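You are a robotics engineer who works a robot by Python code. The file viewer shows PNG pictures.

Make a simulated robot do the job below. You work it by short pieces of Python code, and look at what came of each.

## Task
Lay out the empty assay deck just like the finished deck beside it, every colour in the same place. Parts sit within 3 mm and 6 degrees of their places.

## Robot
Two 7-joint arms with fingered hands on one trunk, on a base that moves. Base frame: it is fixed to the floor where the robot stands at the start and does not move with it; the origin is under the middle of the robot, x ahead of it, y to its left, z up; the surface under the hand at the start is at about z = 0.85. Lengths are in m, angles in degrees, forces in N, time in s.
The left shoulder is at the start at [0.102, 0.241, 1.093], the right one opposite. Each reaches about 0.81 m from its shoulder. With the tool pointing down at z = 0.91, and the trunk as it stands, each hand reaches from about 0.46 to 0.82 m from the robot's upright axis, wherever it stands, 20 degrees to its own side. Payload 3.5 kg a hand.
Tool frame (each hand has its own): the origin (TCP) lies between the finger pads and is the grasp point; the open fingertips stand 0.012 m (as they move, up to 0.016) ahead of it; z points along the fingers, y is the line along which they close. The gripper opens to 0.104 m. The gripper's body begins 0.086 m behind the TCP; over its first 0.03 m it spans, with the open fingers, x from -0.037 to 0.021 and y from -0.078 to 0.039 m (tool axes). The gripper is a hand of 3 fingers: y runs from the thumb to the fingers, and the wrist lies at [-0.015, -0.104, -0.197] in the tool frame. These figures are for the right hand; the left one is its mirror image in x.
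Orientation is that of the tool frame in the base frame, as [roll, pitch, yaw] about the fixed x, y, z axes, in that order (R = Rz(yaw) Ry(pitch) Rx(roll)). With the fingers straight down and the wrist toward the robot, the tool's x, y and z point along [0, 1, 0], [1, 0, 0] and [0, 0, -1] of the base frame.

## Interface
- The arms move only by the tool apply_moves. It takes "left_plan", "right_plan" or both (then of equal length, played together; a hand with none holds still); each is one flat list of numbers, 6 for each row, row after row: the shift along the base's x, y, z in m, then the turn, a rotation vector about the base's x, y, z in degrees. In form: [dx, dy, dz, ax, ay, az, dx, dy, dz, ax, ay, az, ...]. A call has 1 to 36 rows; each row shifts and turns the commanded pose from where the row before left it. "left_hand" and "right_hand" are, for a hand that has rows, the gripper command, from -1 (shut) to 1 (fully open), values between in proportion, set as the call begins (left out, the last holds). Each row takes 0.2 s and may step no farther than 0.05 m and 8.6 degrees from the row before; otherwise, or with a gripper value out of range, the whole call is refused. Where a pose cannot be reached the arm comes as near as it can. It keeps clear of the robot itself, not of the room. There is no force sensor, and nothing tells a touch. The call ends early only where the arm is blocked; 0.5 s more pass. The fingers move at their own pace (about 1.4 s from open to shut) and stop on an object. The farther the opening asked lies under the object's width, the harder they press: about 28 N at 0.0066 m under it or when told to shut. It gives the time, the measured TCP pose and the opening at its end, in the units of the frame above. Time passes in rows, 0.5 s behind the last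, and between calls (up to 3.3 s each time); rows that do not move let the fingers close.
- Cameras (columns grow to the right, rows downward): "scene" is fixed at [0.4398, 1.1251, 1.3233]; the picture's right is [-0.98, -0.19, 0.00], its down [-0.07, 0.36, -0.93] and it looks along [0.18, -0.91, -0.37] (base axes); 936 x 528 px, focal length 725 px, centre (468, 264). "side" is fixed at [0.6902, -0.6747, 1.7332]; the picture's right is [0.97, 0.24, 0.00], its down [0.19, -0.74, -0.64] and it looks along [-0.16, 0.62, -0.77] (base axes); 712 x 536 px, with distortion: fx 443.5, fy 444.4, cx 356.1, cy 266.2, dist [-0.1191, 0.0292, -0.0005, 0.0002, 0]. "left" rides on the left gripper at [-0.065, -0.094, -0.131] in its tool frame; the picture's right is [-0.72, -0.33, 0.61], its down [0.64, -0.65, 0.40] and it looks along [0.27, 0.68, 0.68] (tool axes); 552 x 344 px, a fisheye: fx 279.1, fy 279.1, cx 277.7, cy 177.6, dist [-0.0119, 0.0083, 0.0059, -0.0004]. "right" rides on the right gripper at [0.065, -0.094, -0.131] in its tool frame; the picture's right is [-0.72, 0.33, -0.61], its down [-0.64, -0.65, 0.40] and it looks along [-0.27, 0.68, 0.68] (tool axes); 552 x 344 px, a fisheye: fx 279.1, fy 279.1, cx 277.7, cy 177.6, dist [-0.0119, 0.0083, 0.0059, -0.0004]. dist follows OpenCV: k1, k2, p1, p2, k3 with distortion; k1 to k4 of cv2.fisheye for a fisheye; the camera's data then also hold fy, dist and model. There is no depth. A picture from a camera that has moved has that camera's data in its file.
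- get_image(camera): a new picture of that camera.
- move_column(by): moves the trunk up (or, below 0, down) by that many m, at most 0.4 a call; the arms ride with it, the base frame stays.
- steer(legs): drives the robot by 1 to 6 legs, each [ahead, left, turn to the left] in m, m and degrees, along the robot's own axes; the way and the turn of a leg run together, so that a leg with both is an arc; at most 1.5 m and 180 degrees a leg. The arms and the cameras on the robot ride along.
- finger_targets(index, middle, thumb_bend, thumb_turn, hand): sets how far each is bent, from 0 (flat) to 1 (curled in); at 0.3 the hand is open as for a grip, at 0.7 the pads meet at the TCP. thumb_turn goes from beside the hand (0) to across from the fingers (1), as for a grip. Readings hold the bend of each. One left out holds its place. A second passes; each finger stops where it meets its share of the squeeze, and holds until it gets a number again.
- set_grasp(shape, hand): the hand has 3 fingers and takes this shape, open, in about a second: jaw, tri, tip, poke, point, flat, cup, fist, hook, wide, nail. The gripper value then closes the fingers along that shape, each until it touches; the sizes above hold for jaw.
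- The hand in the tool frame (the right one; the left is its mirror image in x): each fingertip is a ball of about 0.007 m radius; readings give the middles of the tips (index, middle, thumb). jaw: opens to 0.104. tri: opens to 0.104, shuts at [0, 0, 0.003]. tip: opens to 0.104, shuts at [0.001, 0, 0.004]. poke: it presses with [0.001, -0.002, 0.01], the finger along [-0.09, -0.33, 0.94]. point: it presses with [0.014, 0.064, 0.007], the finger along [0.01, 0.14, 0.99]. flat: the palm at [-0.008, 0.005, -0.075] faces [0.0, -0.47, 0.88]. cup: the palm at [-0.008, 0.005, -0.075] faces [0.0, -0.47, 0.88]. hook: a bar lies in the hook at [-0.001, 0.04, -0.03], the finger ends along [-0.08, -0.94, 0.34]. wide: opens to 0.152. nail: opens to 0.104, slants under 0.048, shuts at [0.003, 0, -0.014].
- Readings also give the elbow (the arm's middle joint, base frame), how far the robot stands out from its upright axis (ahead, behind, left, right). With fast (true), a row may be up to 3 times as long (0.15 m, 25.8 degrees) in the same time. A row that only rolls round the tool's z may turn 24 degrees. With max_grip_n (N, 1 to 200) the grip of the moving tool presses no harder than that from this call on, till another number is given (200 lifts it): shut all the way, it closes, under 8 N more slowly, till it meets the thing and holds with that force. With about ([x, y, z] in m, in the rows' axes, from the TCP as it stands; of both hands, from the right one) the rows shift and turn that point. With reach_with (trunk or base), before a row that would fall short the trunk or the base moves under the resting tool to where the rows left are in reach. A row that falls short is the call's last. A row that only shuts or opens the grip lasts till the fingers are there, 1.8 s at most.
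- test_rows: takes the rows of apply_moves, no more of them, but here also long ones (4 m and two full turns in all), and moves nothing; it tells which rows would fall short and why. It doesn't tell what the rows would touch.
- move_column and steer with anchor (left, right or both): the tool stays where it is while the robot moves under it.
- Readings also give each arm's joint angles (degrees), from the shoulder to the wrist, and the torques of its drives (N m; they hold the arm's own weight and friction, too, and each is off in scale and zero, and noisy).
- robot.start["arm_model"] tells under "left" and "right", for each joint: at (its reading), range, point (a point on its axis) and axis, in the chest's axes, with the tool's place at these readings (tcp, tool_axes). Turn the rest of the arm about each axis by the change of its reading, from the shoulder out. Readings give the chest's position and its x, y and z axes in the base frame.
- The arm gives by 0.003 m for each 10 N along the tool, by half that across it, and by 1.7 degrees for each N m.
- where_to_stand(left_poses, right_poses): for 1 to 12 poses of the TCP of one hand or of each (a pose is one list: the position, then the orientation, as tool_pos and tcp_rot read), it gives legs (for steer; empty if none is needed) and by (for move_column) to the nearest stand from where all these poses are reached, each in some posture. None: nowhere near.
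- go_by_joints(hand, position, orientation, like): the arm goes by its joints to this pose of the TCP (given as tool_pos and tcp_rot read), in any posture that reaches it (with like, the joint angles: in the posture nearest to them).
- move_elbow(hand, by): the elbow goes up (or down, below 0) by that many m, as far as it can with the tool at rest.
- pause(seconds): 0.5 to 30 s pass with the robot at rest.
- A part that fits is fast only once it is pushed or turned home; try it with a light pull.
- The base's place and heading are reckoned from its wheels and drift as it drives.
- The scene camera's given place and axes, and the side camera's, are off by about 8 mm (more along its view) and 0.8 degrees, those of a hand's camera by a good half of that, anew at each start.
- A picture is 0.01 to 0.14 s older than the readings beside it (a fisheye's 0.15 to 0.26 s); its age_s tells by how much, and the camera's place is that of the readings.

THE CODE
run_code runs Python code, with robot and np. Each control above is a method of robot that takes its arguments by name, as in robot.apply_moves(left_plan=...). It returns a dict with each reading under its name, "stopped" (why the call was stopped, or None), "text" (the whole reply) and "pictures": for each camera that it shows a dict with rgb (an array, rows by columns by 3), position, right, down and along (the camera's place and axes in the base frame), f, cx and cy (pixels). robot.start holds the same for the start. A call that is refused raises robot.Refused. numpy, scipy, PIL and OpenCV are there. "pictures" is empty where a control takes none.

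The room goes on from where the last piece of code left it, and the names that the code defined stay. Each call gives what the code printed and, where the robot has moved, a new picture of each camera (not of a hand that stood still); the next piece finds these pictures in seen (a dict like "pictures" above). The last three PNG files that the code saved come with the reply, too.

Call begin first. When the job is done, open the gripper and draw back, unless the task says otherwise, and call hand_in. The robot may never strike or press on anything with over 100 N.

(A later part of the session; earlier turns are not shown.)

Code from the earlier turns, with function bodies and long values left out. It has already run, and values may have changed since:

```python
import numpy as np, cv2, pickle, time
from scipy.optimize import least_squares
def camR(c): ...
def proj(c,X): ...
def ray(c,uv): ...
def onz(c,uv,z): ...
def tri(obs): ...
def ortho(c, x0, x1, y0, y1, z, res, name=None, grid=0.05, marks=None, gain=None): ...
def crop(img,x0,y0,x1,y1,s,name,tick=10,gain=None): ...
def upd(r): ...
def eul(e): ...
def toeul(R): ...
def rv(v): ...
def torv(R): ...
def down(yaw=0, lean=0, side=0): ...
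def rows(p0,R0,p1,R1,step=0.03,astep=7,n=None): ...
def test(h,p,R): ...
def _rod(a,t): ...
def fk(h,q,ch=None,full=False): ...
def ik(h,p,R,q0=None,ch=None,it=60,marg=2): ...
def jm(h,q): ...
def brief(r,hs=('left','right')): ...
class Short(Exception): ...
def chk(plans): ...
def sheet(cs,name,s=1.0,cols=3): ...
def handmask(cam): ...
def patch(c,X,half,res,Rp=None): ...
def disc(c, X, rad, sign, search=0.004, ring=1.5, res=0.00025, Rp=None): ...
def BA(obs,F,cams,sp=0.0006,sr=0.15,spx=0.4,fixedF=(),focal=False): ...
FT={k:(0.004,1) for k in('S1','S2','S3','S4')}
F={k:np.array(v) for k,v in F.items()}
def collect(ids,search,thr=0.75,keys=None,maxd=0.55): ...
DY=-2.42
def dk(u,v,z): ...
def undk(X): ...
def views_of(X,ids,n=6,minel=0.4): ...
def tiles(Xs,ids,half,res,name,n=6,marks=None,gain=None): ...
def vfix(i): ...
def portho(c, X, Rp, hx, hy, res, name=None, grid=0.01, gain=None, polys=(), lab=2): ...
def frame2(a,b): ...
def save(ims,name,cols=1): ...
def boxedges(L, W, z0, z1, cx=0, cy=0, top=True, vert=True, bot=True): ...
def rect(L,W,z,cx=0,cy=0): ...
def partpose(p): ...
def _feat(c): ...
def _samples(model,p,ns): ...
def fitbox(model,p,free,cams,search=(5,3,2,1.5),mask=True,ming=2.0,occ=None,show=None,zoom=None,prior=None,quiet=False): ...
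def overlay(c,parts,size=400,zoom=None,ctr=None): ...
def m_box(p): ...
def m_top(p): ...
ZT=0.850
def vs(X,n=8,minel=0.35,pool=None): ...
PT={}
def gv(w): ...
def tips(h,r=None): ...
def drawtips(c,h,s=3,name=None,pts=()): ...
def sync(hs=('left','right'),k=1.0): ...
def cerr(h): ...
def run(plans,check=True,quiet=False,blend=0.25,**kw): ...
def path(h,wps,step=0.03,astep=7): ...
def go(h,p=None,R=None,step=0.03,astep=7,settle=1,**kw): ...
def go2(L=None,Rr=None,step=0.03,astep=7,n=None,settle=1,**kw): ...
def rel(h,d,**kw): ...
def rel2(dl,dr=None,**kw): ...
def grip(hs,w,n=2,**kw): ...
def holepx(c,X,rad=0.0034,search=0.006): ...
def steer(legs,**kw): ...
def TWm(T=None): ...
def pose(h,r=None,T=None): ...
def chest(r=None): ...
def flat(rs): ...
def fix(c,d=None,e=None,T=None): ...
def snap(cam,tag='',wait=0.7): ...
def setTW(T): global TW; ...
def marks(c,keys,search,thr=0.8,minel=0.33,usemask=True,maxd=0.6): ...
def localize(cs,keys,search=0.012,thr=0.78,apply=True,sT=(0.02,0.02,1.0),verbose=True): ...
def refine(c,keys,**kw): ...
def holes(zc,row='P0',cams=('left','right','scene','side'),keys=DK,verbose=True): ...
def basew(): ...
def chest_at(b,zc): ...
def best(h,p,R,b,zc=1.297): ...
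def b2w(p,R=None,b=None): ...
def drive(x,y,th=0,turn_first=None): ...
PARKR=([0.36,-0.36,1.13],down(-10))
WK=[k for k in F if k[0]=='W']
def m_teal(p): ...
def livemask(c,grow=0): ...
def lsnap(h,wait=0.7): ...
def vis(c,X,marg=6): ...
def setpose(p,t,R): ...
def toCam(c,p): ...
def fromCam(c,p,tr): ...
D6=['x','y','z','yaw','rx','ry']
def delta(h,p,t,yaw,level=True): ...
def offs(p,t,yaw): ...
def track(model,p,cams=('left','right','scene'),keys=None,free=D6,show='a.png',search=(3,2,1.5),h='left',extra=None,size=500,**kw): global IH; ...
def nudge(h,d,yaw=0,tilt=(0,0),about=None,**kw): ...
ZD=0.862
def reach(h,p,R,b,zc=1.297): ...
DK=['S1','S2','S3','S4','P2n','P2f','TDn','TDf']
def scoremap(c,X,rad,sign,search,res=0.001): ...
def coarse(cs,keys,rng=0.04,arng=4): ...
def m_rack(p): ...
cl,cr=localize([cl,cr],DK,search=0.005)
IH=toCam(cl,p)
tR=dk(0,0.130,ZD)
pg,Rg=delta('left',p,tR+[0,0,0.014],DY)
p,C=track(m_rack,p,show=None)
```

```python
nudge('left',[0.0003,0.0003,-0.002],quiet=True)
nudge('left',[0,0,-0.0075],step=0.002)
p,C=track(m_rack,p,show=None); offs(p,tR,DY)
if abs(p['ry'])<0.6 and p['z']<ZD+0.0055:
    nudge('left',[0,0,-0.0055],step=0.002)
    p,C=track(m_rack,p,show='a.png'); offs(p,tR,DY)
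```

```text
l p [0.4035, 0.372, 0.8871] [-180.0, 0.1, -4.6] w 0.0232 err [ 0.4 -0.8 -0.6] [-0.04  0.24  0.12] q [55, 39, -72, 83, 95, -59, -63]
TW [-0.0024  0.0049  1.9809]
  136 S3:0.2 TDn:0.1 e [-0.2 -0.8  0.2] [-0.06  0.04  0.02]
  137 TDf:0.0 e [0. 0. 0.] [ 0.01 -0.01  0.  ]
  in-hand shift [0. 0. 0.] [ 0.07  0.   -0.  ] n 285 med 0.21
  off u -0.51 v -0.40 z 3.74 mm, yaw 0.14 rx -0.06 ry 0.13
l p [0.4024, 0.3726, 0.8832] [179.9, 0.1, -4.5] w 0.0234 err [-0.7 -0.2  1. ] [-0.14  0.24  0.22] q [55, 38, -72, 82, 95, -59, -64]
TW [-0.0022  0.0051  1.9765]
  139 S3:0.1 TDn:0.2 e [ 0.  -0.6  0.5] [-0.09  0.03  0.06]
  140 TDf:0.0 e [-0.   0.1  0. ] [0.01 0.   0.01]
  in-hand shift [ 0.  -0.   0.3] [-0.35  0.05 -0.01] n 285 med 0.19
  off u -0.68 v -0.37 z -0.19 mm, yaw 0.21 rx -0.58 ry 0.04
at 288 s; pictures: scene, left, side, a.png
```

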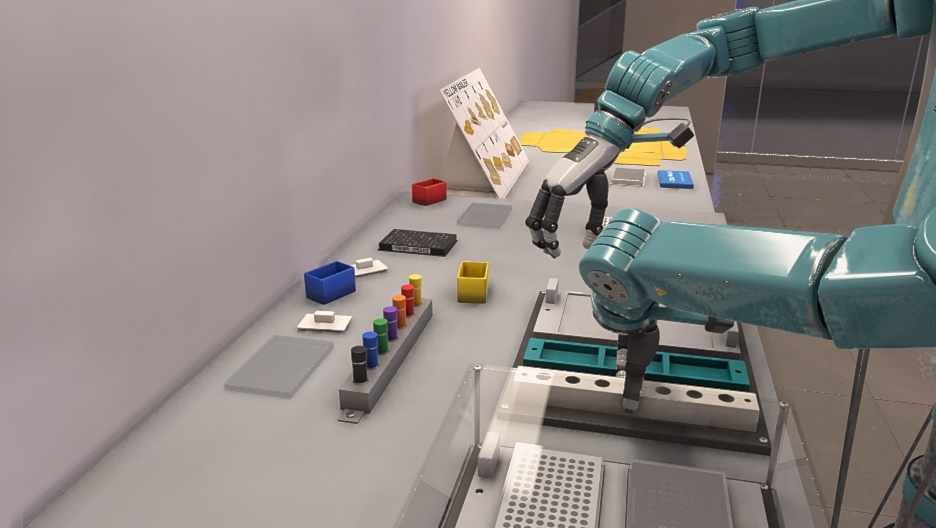

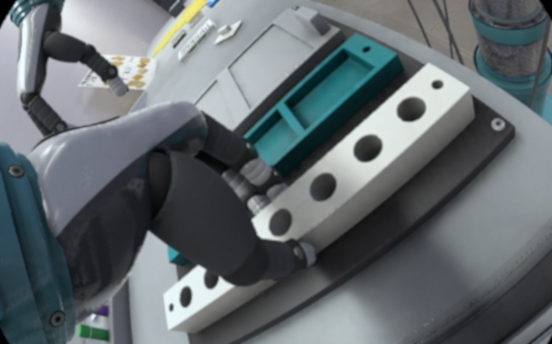

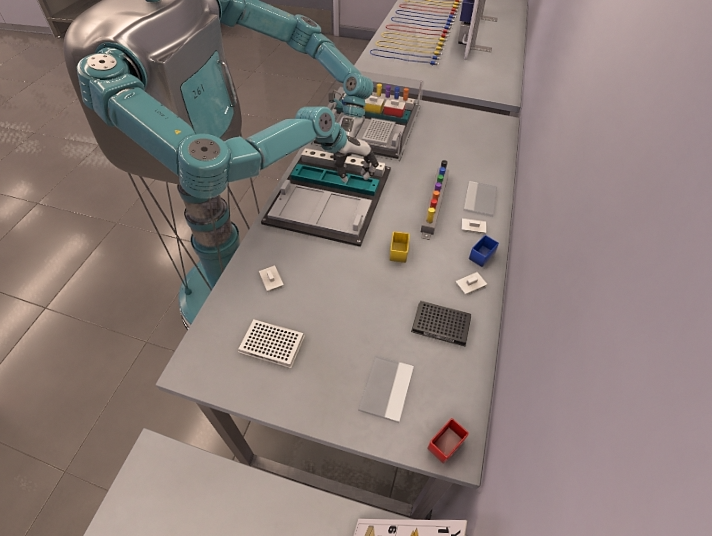

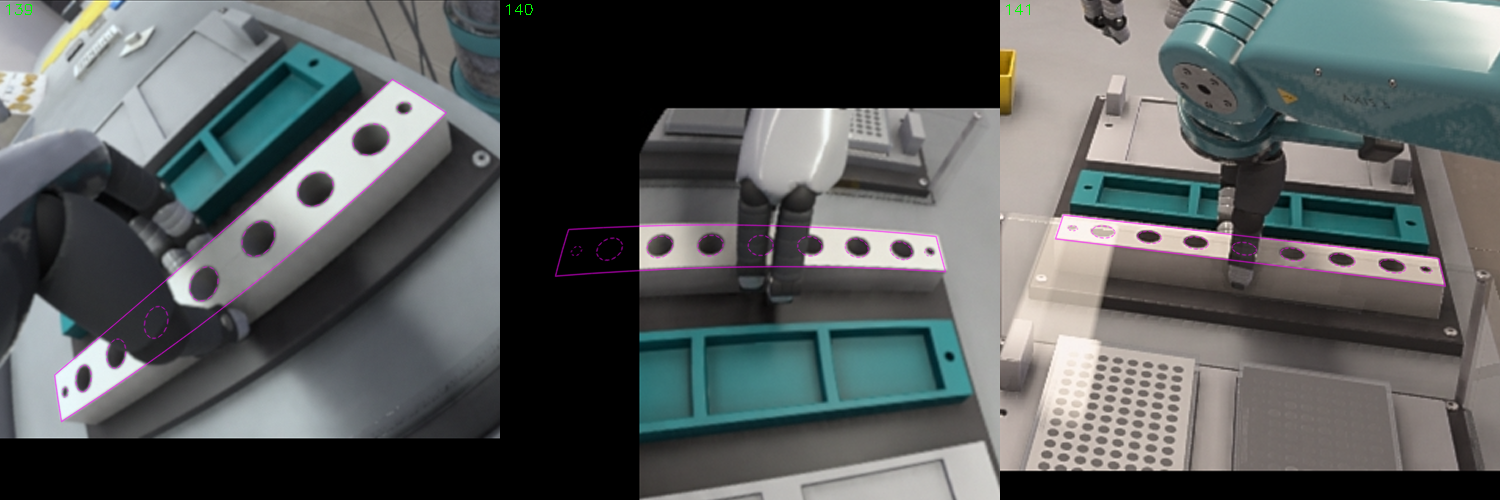

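```python
nudge('left',[0,0,0.001],quiet=True)
grip('left',0.05,n=4,quiet=True)
rel('left',[0,0,0.02],step=0.007,quiet=True); rel('left',[0,0,0.08],step=0.02,quiet=True)
V=[lsnap('left'),lsnap('right',0)]
go('right',[0.40,0.10,1.05],down(40),quiet=True); V.append(lsnap('right'))
go('right',*b2w(*PARKR),quiet=True)
for pp,R in[([0.47,0.36,1.0],down(-85)),([0.40,0.25,1.02],down(-85)),([0.42,0.40,1.03],down(-25,-15)),([0.45,0.33,1.0],down(10,-20)),([0.60,0.40,1.02],down(0,-10)),([0.62,0.30,1.02],down(-15,0))]:
    go('left',pp,R,quiet=True); V.append(lsnap('left'))
for j in range(7): F['H%d'%j]=dk((j-3)*0.033,0.130,0.8883); FT['H%d'%j]=(0.0082,-1)
for k,u in(('Hn',-0.121),('Hf',0.121)): F[k]=dk(u,0.130,0.8883); FT[k]=(0.0033,-1)
HK=['H%d'%j for j in range(7)]+['Hn','Hf']
DK=['S1','S2','S3','S4','TDn','TDf']
V=localize(V,DK,search=0.004,sT=(0.002,0.002,0.2))
cs=snap('scene',wait=0); cd=snap('side',wait=0)
def m_carrier(p):
    e=boxedges(p['L'],p['W'],0,p['H'],bot=False,vert=False)
    for u in(-p['pp'],p['pp']): e+=rect(p['pl'],p['pw'],p['H'],u)
    for s in(1,-1): e+=rect(0.0122,0.040,p['H']+0.0232,s*0.121,-s*0.0385)
    return e
tC=dk(0,-0.080,ZD)
PT['carrier']=fitbox(m_carrier,dict(x=tC[0],y=tC[1],z=ZD,yaw=DY,L=0.262,W=0.141,H=0.0107,pp=0.055,pl=0.088,pw=0.130),['x','y','yaw','H','pp','pl','pw','L','W'],V+[cs],search=(2,1.5),show='a.png'); offs(PT['carrier'],tC,DY)
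PT['teal']=fitbox(m_teal,dict(PT['teal'],rx=0,ry=0),['x','y','z','yaw','pl','pw'],V+[cs],search=(2,1.5)); offs(PT['teal'],dk(0,0.05,ZD),DY)
PT['rack']=fitbox(m_rack,dict(p,rx=0,ry=0),['x','y','z','yaw','hr'],V,search=(2,1.5)); offs(PT['rack'],tR,DY)
```

```text
TW [-0.0026  0.005   1.9823]
  142 S3:0.2 TDn:0.3 e [-0.5  0.2 -0.2] [ 0.07  0.07 -0.03]
  143 TDf:0.0 e [0.1 0.  0.1] [ 0.01 -0.02 -0.01]
  144 S4:0.2 TDn:0.2 TDf:0.2 e [ 0.2 -0.1 -0.5] [-0.11 -0.01 -0.06]
  145 S2:0.3 TDn:0.2 TDf:0.3 e [ 0.1  0.  -0.1] [-0.01 -0.04 -0.02]
  146 S4:0.1 TDn:0.1 e [-0.1  0.1 -0.1] [0.04 0.01 0.01]
  147 S2:0.2 S3:0.6 TDn:0.3 TDf:0.1 e [ 0.5 -0.2 -0.6] [-0.08 -0.13  0.01]
  148 TDf:0.1 e [ 0.1 -0.1 -0. ] [-0.03 -0.01 -0.01]
  149 S2:0.2 e [-0.5  0.1  0. ] [0.02 0.1  0.02]
  150  e [0. 0. 0.] [0. 0. 0.]
{'x': 0.3786, 'y': 0.1824, 'z': 0.862, 'yaw': -2.36, 'L': 0.2624, 'W': 0.1424, 'H': 0.0106, 'pp': 0.0549, 'pl': 0.0893, 'pw': 0.1311, '_n': 2680, '_med': 0.2296}
  off u 0.34 v 0.17 z 0.00 mm, yaw 0.06 rx 0.00 ry 0.00
{'x': 0.3834, 'y': 0.3123, 'z': 0.8625, 'yaw': -2.43, 'L': 0.2619, 'W': 0.0555, 'H': 0.016, 'pp': 0.0769, 'pl': 0.0697, 'pw': 0.0457, '_n': 2418, '_med': 0.2846, 'rx': 0, 'ry': 0}
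  off u -0.29 v 0.11 z 0.50 mm, yaw -0.01 rx 0.00 ry 0.00
{'x': 0.3868, 'y': 0.3923, 'z': 0.863, 'yaw': -2.3, 'L': 0.2615, 'W': 0.034, 'H': 0.0262, 'hr': 0.0082, '_n': 1852, '_med': 0.1913, 'rx': 0, 'ry': 0}
  off u -0.32 v 0.22 z 1.02 mm, yaw 0.12 rx 0.00 ry 0.00
at 312 s; pictures: scene, right, left, side, a.png
```

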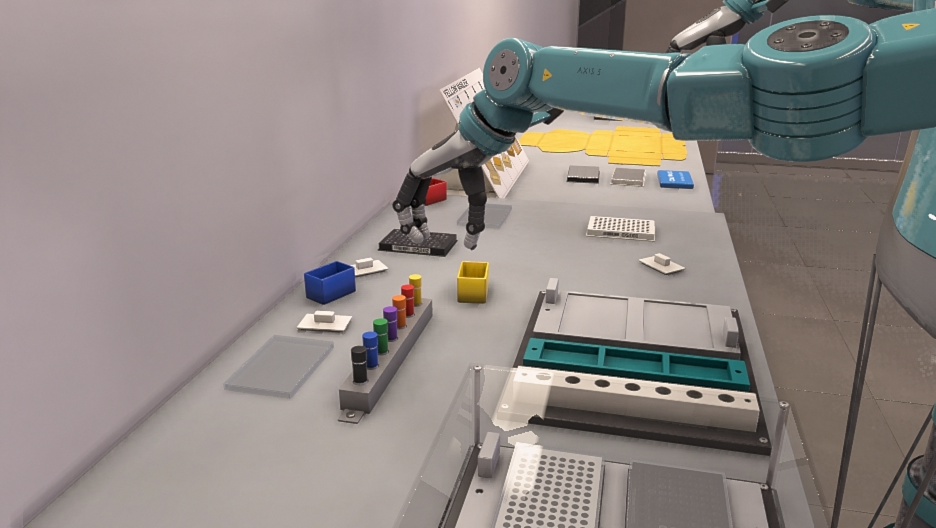

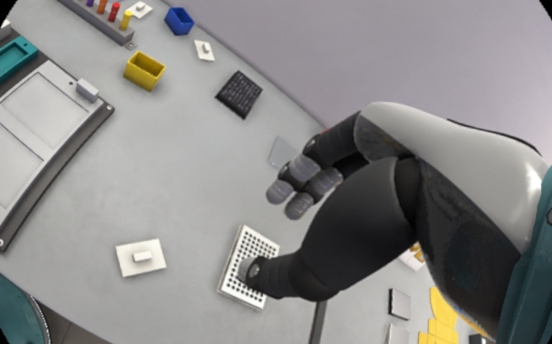

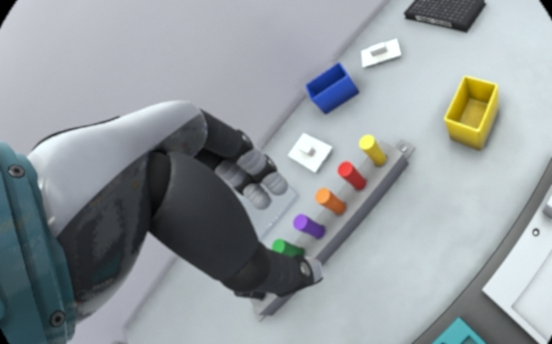

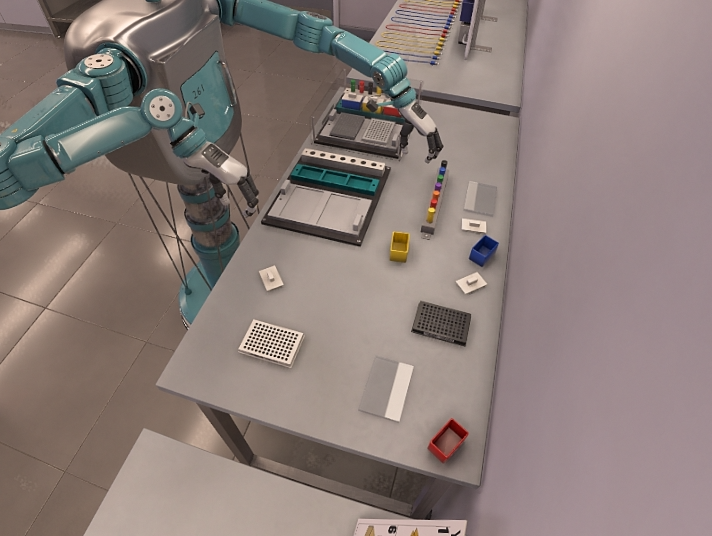

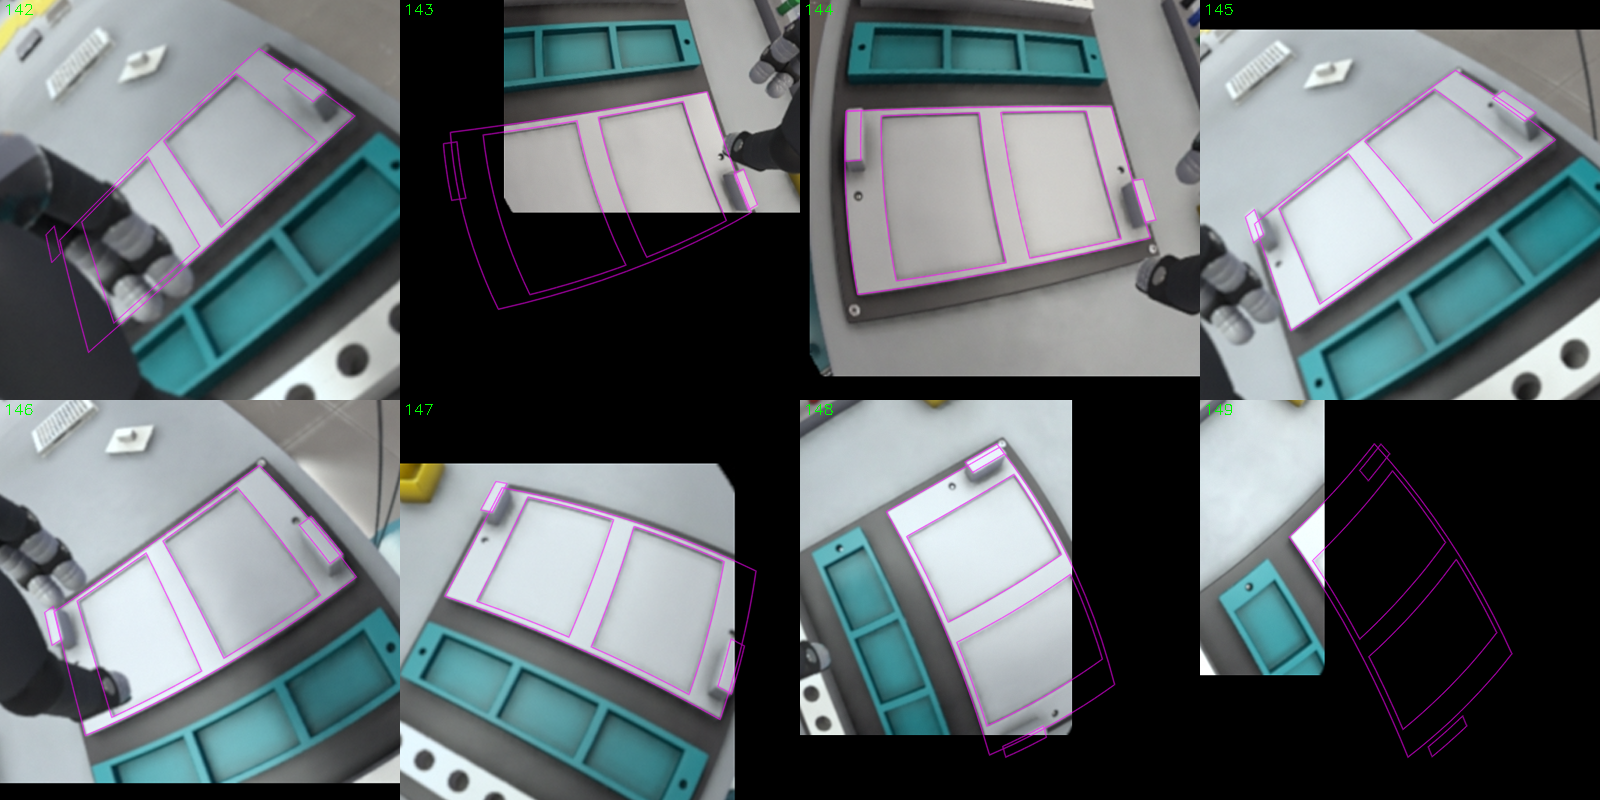

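```python
def locate(X,rad,sign,cs,search=0.003,thr=0.8,name=''):
    X=np.array(X,float)
    for it in range(2):
        O=[]
        for c in cs:
            if vis(c,X):
                d=X-c['position']
                if -d[2]/np.linalg.norm(d)<0.35: continue
                Y,s=disc(c,X,rad,sign,search,ring=1.6 if rad<0.006 else 1.4)
                if s>thr: O.append((c,proj(c,Y)))
        if len(O)<2: print(name,'too few'); return X
        s=least_squares(lambda X:np.concatenate([proj(c,X)-u for c,u in O]),X,x_scale=1e-3,loss='soft_l1',f_scale=0.3); X=s.x
    print(name,X,len(O),'rms %.2f'%np.sqrt(np.mean(s.fun**2))); return X
for k in HK+['TDn','TDf']:
    F[k]=locate(F[k],*FT[k],V+[cs,cd],name=k)
    print('     ',np.round(undk(F[k])*1000,1))
# finished deck
Kc,Ky=frame2(F['Kn'],F['Kf']); print(Kc,Ky); KR=rv([0,0,Ky]); KC=Kc+KR@[0,0.080,0]
def kd(u,v,z): return np.r_[(KC+KR@[u,v,0])[:2],z]
RV=[vfix(i) for i in range(47,54)]+[vfix(61)]
for u in(-0.121,0.121):
    for v,z in((0.05,0.8788),(0.13,0.888)):
        X=locate(kd(u,v,z),0.0033,-1,RV,thr=0.7,name='ref'); print('     ',np.round(((X-KC)@KR)[:2]*1000,1))
save([portho(vfix(i),kd(0,0.0,z),Ky,0.16,0.18,0.0005) for i,z in((47,0.8845),(48,0.92))],'a.png',2)
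```

```text
H0 [0.2884 0.3963 0.8892] 6 rms 0.16
      [-98.8 130.1 889.2]
H1 [0.3211 0.395  0.889 ] 7 rms 0.16
      [-66.  130.1 889. ]
H2 [0.3538 0.3936 0.889 ] 8 rms 0.30
      [-33.4 130.1 889. ]
H3 [0.3868 0.3923 0.889 ] 8 rms 0.31
      [ -0.3 130.2 889. ]
H4 [0.4199 0.3912 0.889 ] 6 rms 0.17
      [ 32.8 130.5 889. ]
H5 [0.4528 0.3898 0.889 ] 6 rms 0.17
      [ 65.8 130.5 889. ]
H6 [0.4856 0.3883 0.8888] 9 rms 0.31
      [ 98.6 130.4 888.8]
Hn [0.2664 0.3972 0.8894] 5 rms 0.17
      [-120.8  130.   889.4]
Hf [0.5076 0.3875 0.8889] 7 rms 0.28
      [120.6 130.5 888.9]
TDn [0.2631 0.3173 0.8792] 7 rms 0.09
      [-120.7   50.1  879.2]
TDf [0.5046 0.3072 0.8788] 7 rms 0.13
      [121.   50.2 878.8]
[0.4054 0.5811 0.8735] -2.368425643392347
ref [0.2909 0.7161 0.8775] 3 rms 0.39
      [-120.    50.2]
ref [0.2937 0.7969 0.8873] 2 rms 0.04
      [-120.5  131. ]
ref [0.5317 0.7063 0.8781] 2 rms 0.03
      [121.   50.3]
ref [0.5352 0.7865 0.8881] 3 rms 0.09
      [121.2 130.6]
at 312 s; pictures: a.png
```

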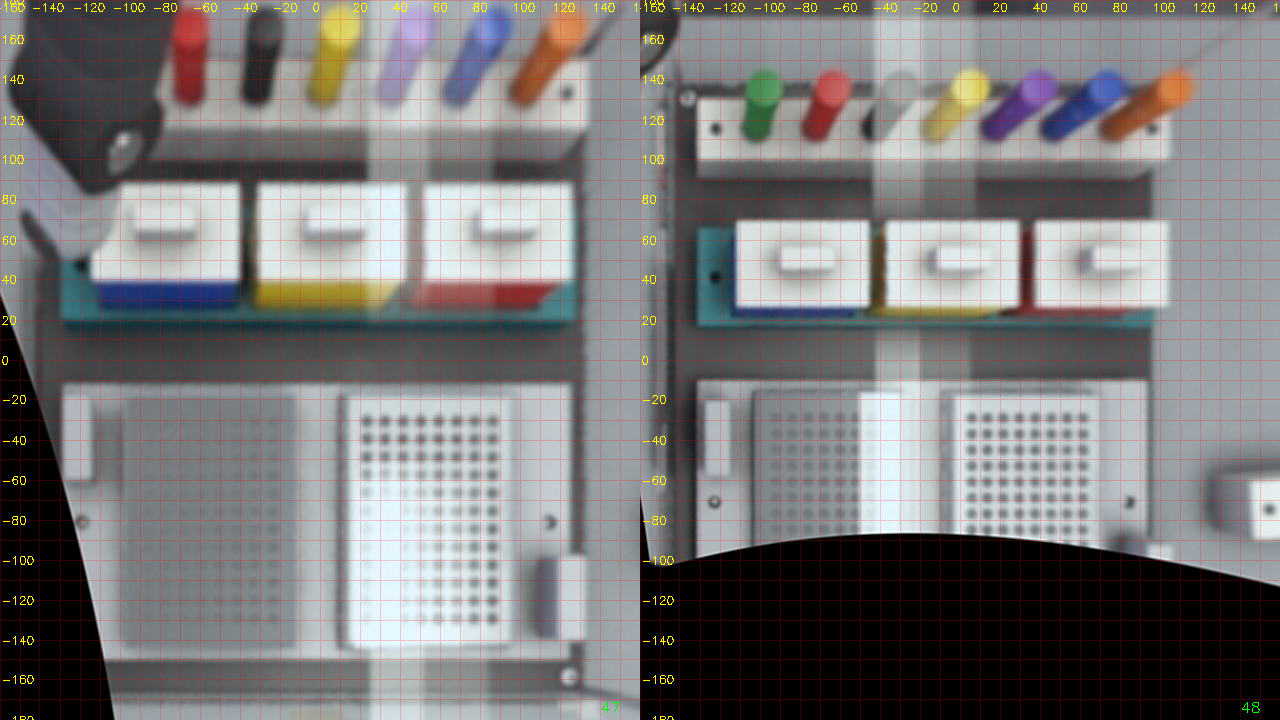

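```python
DK=['S1','S2','S3','S4','TDn','TDf']+HK
for k in HK+['TDn','TDf']: F[k][2]-=0.0004
def m_plate(p):
    return rect(p['L'],p['W'],p['H'])+boxedges(p['L2'],p['W2'],0,0.0025,top=False,vert=False)
Wc=np.mean([F[k] for k in('W0_0','W0_7','W11_0','W11_7')],0); Wy=frame2(F['W11_0'],F['W0_0'])[1]; print(Wc,Wy)
PT['white']=fitbox(m_plate,dict(x=Wc[0],y=Wc[1],z=ZT,yaw=Wy,L=0.124,W=0.082,H=0.0142,L2=0.1278,W2=0.0855),['L','W','L2','W2'],vs(Wc),search=(2,1.5),show='a.png')
PT['black']=fitbox(m_plate,dict(PT['white'],x=0.7615,y=-0.091,yaw=-3),['x','y','yaw'],vs([0.76,-0.09,0.86]),search=(5,3,2,1.5),show='b.png')
go('left',*b2w([0.45,0.15,1.06],down(-60)),left_hand=gv(0.102),quiet=True)
drive(-0.04,-0.14,0); print(basew())
go('left',[0.42,0.02,1.04],down(-30),quiet=True); c1=lsnap('left')
go('left',[0.42,-0.22,1.0],down(-80),quiet=True); c2=lsnap('left')
coarse([c1,c2],DK+WK,rng=0.02,arng=2)
c1,c2=localize([c1,c2],DK+WK,search=0.003); print(basew())
```

```text
[ 0.395  -0.248   0.8638] -2.419780290775665
{'x': np.float64(0.395), 'y': np.float64(-0.248), 'z': 0.85, 'yaw': np.float64(-2.42), 'L': 0.1238, 'W': 0.0817, 'H': 0.0142, 'L2': 0.1279, 'W2': 0.0842, '_n': 902, '_med': 0.1341}
{'x': 0.7594, 'y': -0.0991, 'z': 0.85, 'yaw': -3.51, 'L': 0.1238, 'W': 0.0817, 'H': 0.0142, 'L2': 0.1279, 'W2': 0.0842, '_n': 1070, '_med': 0.4583}
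base [-0.0439  0.2473 -1.6   ] -> [-0.0504, -0.1415, -1.9] stands out [0.507, 0.24, 0.537, 0.609]
[-0.0481 -0.1381  0.0823]
coarse: score 8.5 of 12, turn 0.00 shift -0.003 0.003
TW [-0.0013  0.0004  2.284 ]
  153 W0_0:0.1 W0_7:0.1 W11_0:0.1 W11_7:0.1 W5_0:0.1 W6_7:0.1 e [-0.1 -0.   0. ] [-0.02  0.02 -0.03]
  154 W0_0:0.2 W0_7:0.0 W11_0:0.1 W11_7:0.1 W5_0:0.0 W6_7:0.1 e [0.1 0.  0.2] [-0.01 -0.03  0.02]
[-0.046 -0.143  0.384]
at 323 s; pictures: scene, right, left, side, a.png, b.png
```

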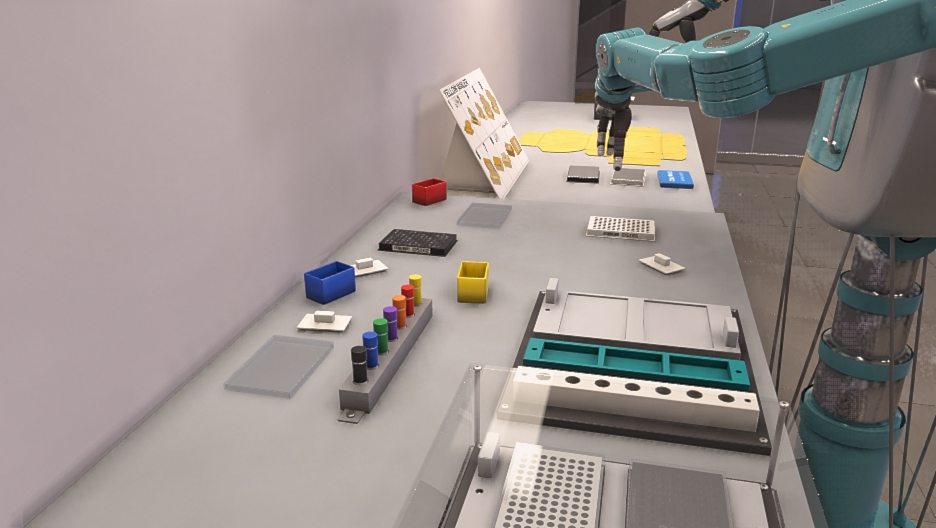

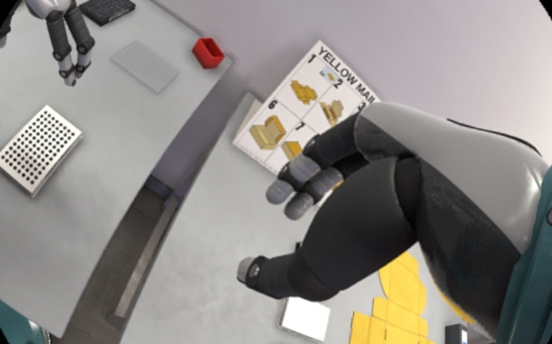

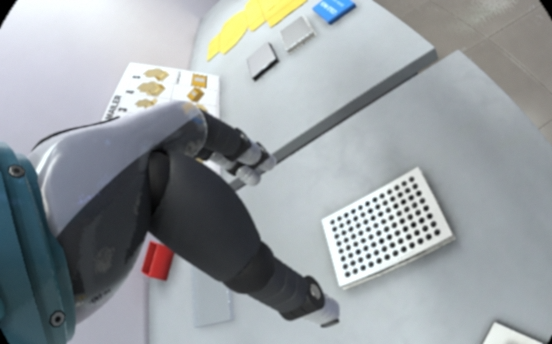

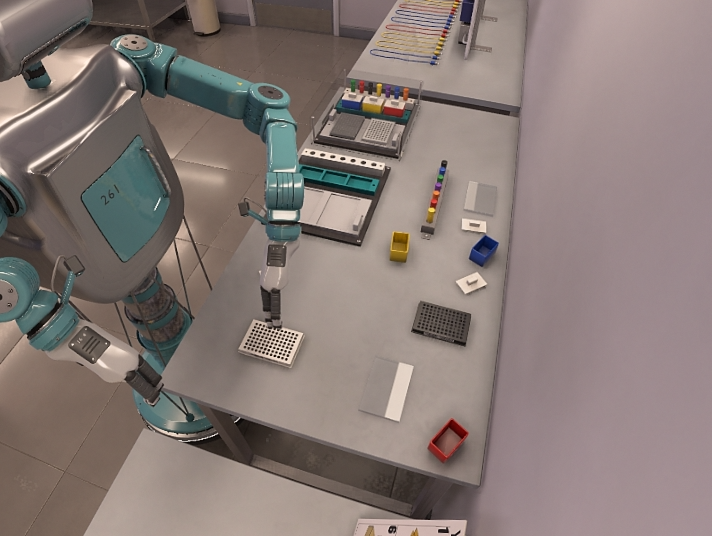

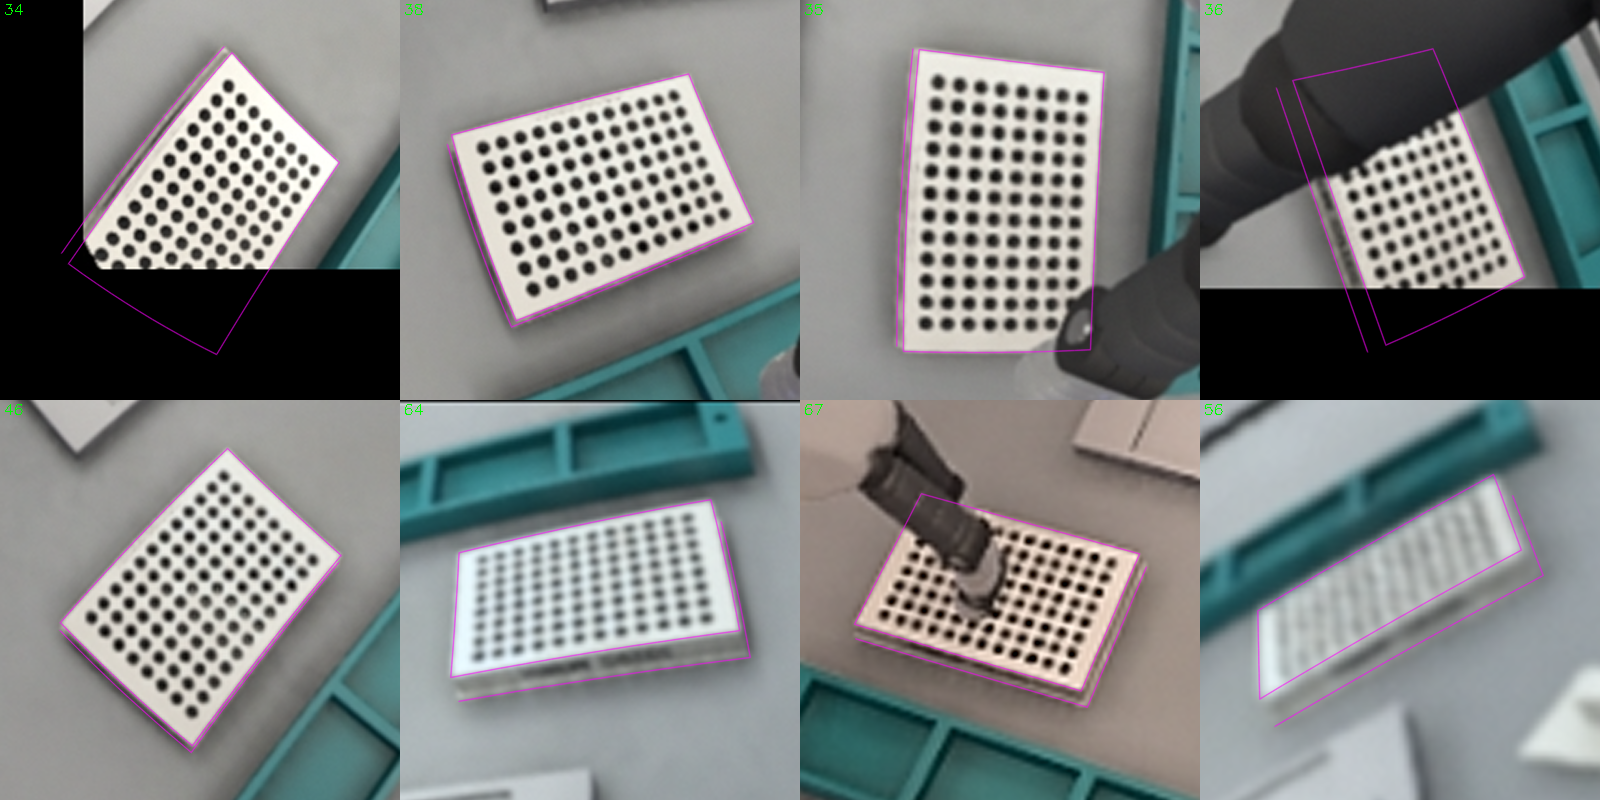

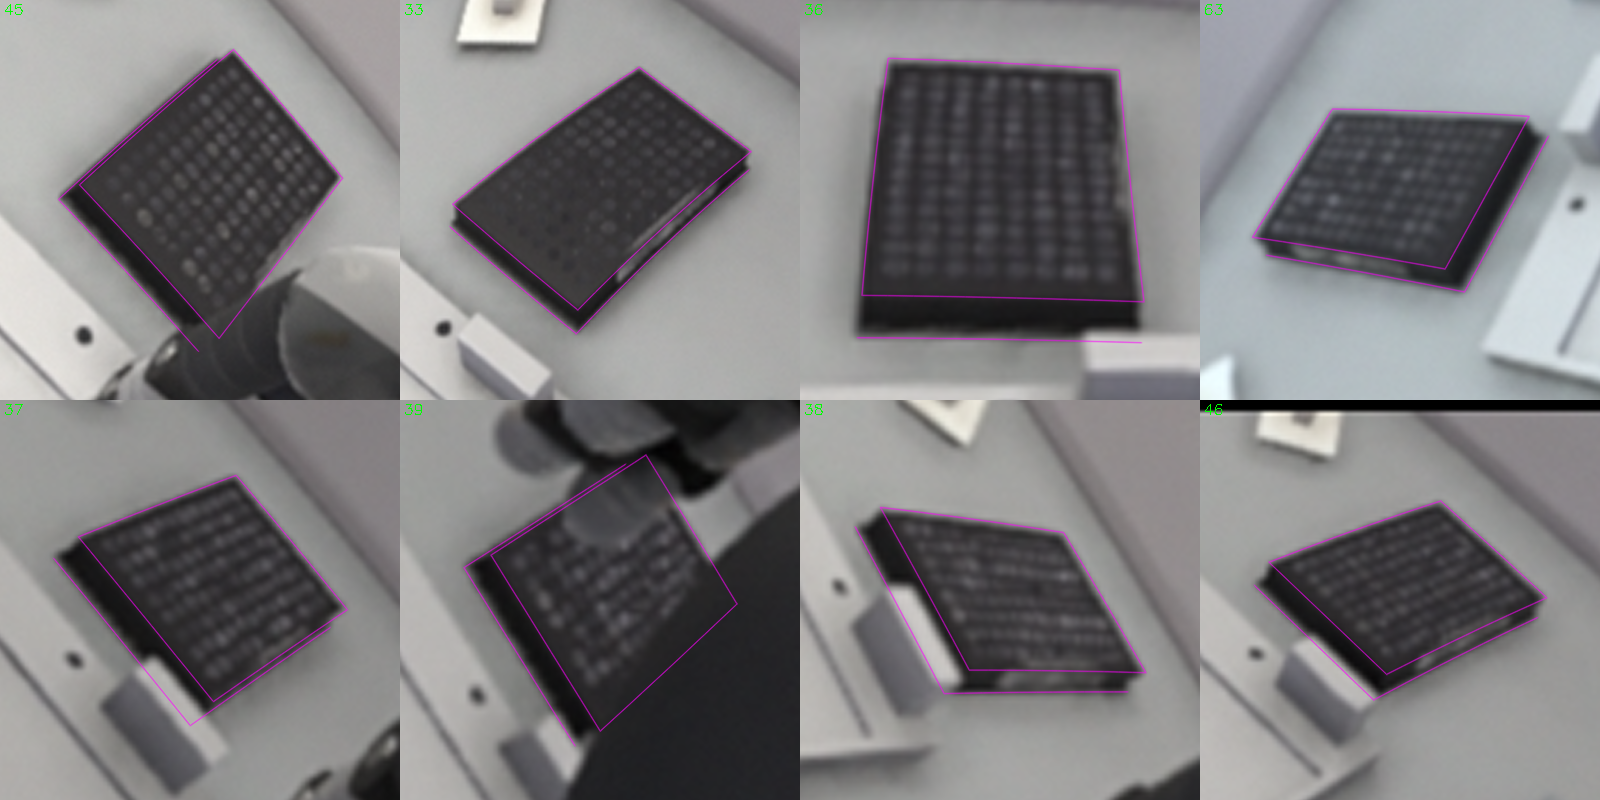

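```python
WELLS=np.array([[(i-5.5)*0.009,(j-3.5)*0.009,0.0140] for i in range(12) for j in range(8)])
def wellfit(cs,p,free=D6,search=0.003,thr=0.85,sign=-1,quiet=False):
    p=dict(p)
    for it in range(2):
        t,R=partpose(p); O=[]
        for c in cs:
            I=[];U=[]
            for i,w in enumerate(WELLS):
                X=R@w+t
                if (i+i//8)%2==0 and vis(c,X,8):
                    Y,s=disc(c,X,0.003,sign,search if it==0 else 0.0015,ring=1.5,res=0.0004,Rp=R)
                    if s>thr: I.append(i); U.append(proj(c,Y))
            if I: O.append((c,I,np.array(U)))
        if not O: print('no wells'); return p
        def res(x):
            q=dict(p); q.update(zip(free,x)); t,R=partpose(q); return np.concatenate([(proj(c,WELLS[I]@R.T+t)-U).ravel() for c,I,U in O])
        s=least_squares(res,[p.get(k,0) for k in free],x_scale=[.3 if k in('yaw','rx','ry') else 1e-3 for k in free],loss='cauchy',f_scale=0.3); p.update(zip(free,map(float,s.x)))
    if not quiet: print('wells',len(s.fun)//2,'med %.2f'%np.median(np.abs(s.fun)),{k:round(p[k],4) for k in D6})
    return p
p=dict(PT['white'],rx=0,ry=0); Rg=down(p['yaw']-90)
go('left',[p['x'],p['y'],0.90],Rg,step=0.02,quiet=True)
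c1=lsnap('left'); q=wellfit([c1],p)
go('left',[p['x'],p['y'],0.8648],Rg,step=0.007)
r=grip('left',None,n=4,max_grip_n=20); print(r['left_fingertips'])
c1=lsnap('left'); p=wellfit([c1],p); IH=toCam(c1,p)
rel('left',[0,0,0.015],step=0.004,blend=0)
c2=lsnap('left'); p=wellfit([c2],fromCam(c2,p,IH)); IH=toCam(c2,p)
```

```text
wells 35 med 0.09 {'x': 0.3954, 'y': -0.2493, 'z': 0.8491, 'yaw': -2.4897, 'rx': -0.248, 'ry': -0.1116}
l p [0.386, -0.2637, 0.8636] [-179.9, 0.1, -4.7] w 0.0963 err [-0.1  0.3 -1.2] [0.1 0.1 0. ] q [60, 1, -82, 58, 84, -50, -46]
l p [0.386, -0.2635, 0.8636] [-179.9, 0.1, -4.7] w 0.0771 err [-0.1  0.4 -0.9] [0.08 0.07 0.  ] q [60, 1, -82, 58, 84, -50, -46]
[[-0.0062, 0.045, 0.0046], [0.0112, 0.0475, 0.003], [-0.0002, -0.0439, 0.0032]]
wells 26 med 0.09 {'x': 0.3951, 'y': -0.2505, 'z': 0.8476, 'yaw': -2.3478, 'rx': -0.6456, 'ry': 0.1326}
l p [0.3851, -0.2639, 0.8793] [-179.9, 0.1, -4.7] w 0.0767 err [-1.  -0.  -0.2] [0.08 0.07 0.  ] q [62, 2, -84, 62, 84, -50, -43]
wells 26 med 0.08 {'x': 0.3954, 'y': -0.2495, 'z': 0.8642, 'yaw': -2.284, 'rx': -0.6913, 'ry': 0.1681}
at 331 s; pictures: scene, left, side
```

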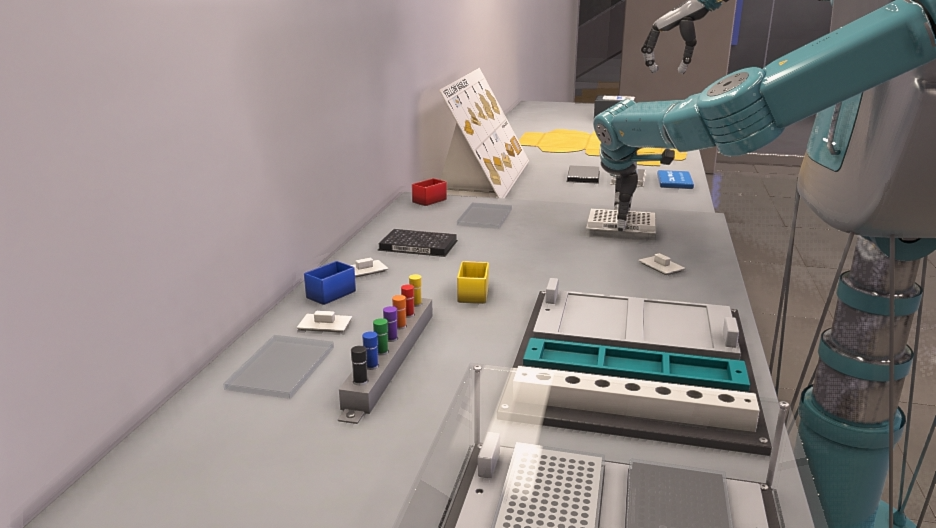

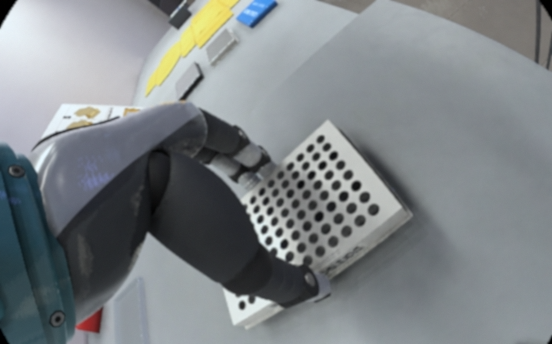

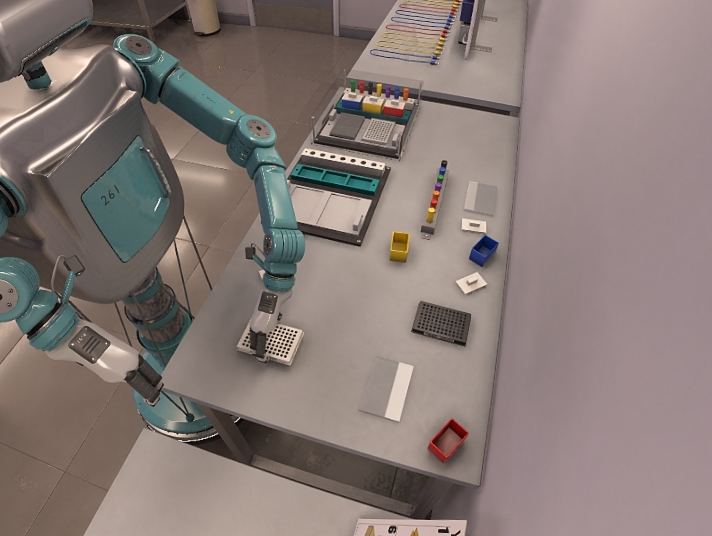

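```python
def occbox(*boxes):
    # boxes: (pose dict, L, W, z0, z1)
    def f(c,X):
        out=np.zeros(len(X),bool)
        for p,L,W,z0,z1 in boxes:
            t,R=partpose(p); o=(c['position']-t)@R; d=(X-t)@R-o; lo=np.array([-L/2,-W/2,z0]); hi=np.array([L/2,W/2,z1])
            with np.errstate(divide='ignore',invalid='ignore'):
                a=(lo-o)/d; b=(hi-o)/d
            t0=np.minimum(a,b).max(1); t1=np.maximum(a,b).min(1); out|=(t0<t1)&(t0<1)&(t1>0)
        return out
    return f
def rec(c,model,p0,occ=None,sp=0.0008,sr=0.12,search=(3,2,1.5),verbose=True):
    # corrects a hand camera's pose so that a known fixed part fits its edges
    o=c['position']; t0,R0=partpose(p0)
    q=fitbox(model,dict(p0,rx=p0.get('rx',0),ry=p0.get('ry',0)),D6,[c],search=search,occ=occ,quiet=True,prior=dict(x=sp*2,y=sp*2,z=sp/2,yaw=sr*2,rx=sr/2,ry=sr/2))
    t1,R1=partpose(q); A=R0@R1.T; n=dict(c); R=A@camR(c).T
    n.update(position=A@(o-t1)+t0,right=R[:,0],down=R[:,1],along=R[:,2])
    if verbose: print('  rec',c['cam'],np.round((t0-t1)*1000,1),np.round(torv(A),2),'n',q['_n'],'med %.2f'%q['_med'])
    return n
PT['carrier'].update(rx=0,ry=0); cc,cR=partpose(PT['carrier']); ZP=0.870
tW=np.r_[(cc+cR@[0.0549,0,0])[:2],ZP]; tB=np.r_[(cc+cR@[-0.0549,0,0])[:2],ZP]; yP=PT['carrier']['yaw']+90
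pg,Rg=delta('left',p,tW+[0,0,0.012],yP)
rel('left',[0,0,0.07],step=0.015,blend=0,quiet=True)
go('left',pg+[0,0,0.06],Rg,step=0.02,astep=4)
go('right',[0.43,-0.03,1.0],down(35),quiet=True)
cl=lsnap('left'); cr=lsnap('right',0)
cl,cr=localize([cl,cr],DK,search=0.006,sT=(0.004,0.004,0.4))
p=wellfit([cl],fromCam(cl,p,IH)); IH=toCam(cl,p)
pg,Rg=delta('left',p,tW+[0,0,0.010],yP); go('left',pg,Rg,step=0.01,blend=0)
def plate_now(p,t,fitf,show='a.png',cams=('left','right'),occs=()):
    global IH
    C=[lsnap(k,0.7 if i==0 else 0) for i,k in enumerate(cams)]
    C=localize(C,DK,search=0.003,apply=False,sT=(0.0005,0.0005,0.07),verbose=False)
    q=fitf(C[:1],fromCam(C[0],p,IH)); IHn=toCam(C[0],q); print('  in-hand shift',np.round((IHn[0]-IH[0])@camR(C[0])*1000,1),np.round(torv(IHn[1]@IH[1].T)@camR(C[0]),2)); IH=IHn
    offs(q,t,yP); oc=occbox((q,0.132,0.09,-0.001,0.016),*occs)
    C=[rec(c,m_carrier,PT['carrier'],oc) for c in C]; q=fromCam(C[0],q,IH); offs(q,t,yP)
    for c in C[1:]: offs(fitf([c],q),t,yP)
    q=fitf(C,q); offs(q,t,yP)
    if show: save([overlay(c,[(m_plate,q),(m_carrier,PT['carrier'])],size=600,zoom=2.4,ctr=t) for c in C],show,len(C))
    return q,C
wf=lambda C,q: wellfit(C,q,quiet=True)
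p,C=plate_now(p,tW,wf)
```

```text
l p [0.4394, 0.1636, 0.9554] [-179.1, -0.3, 85.0] w 0.0773 err [-0.8  1.6 -1.9] [ 0.17  0.18 -0.22] q [53, 68, -69, 112, 42, -54, 52]
TW [ 0.0002 -0.0004  2.4478]
  158 S1:0.2 H5:0.4 H6:0.0 Hf:0.1 e [-0.  -0.   0.7] [ 0.12 -0.04 -0.05]
  159 S1:0.3 TDf:0.4 e [ 0.1  0.  -0.1] [-0.08 -0.    0.06]
wells 27 med 0.04 {'x': 0.4345, 'y': 0.1805, 'z': 0.9404, 'yaw': 87.3376, 'rx': 0.6213, 'ry': 0.202}
l p [0.4393, 0.1621, 0.8965] [-179.5, -0.4, 85.6] w 0.073 err [0.6 0.1 0.1] [0.03 0.36 0.14] q [46, 63, -71, 104, 32, -48, 56]
  in-hand shift [-0.2  0.8  0.4] [ 0.78  0.34 -0.51]
  off u -0.69 v 0.83 z 11.14 mm, yaw -0.34 rx 0.55 ry -0.56
  rec left [ 0.3 -0.3 -0.1] [-0.    0.01 -0.13] n 120 med 0.23
  rec right [-0.2 -0.5  0.9] [ 0.    0.01 -0.21] n 268 med 0.19
  off u -0.34 v 0.43 z 11.07 mm, yaw -0.46 rx 0.56 ry -0.56
  off u -1.19 v -0.17 z 12.56 mm, yaw -0.52 rx 0.79 ry -0.46
  off u -1.03 v 0.24 z 12.04 mm, yaw -0.45 rx 0.91 ry -0.68
at 344 s; pictures: scene, right, left, side, a.png
```

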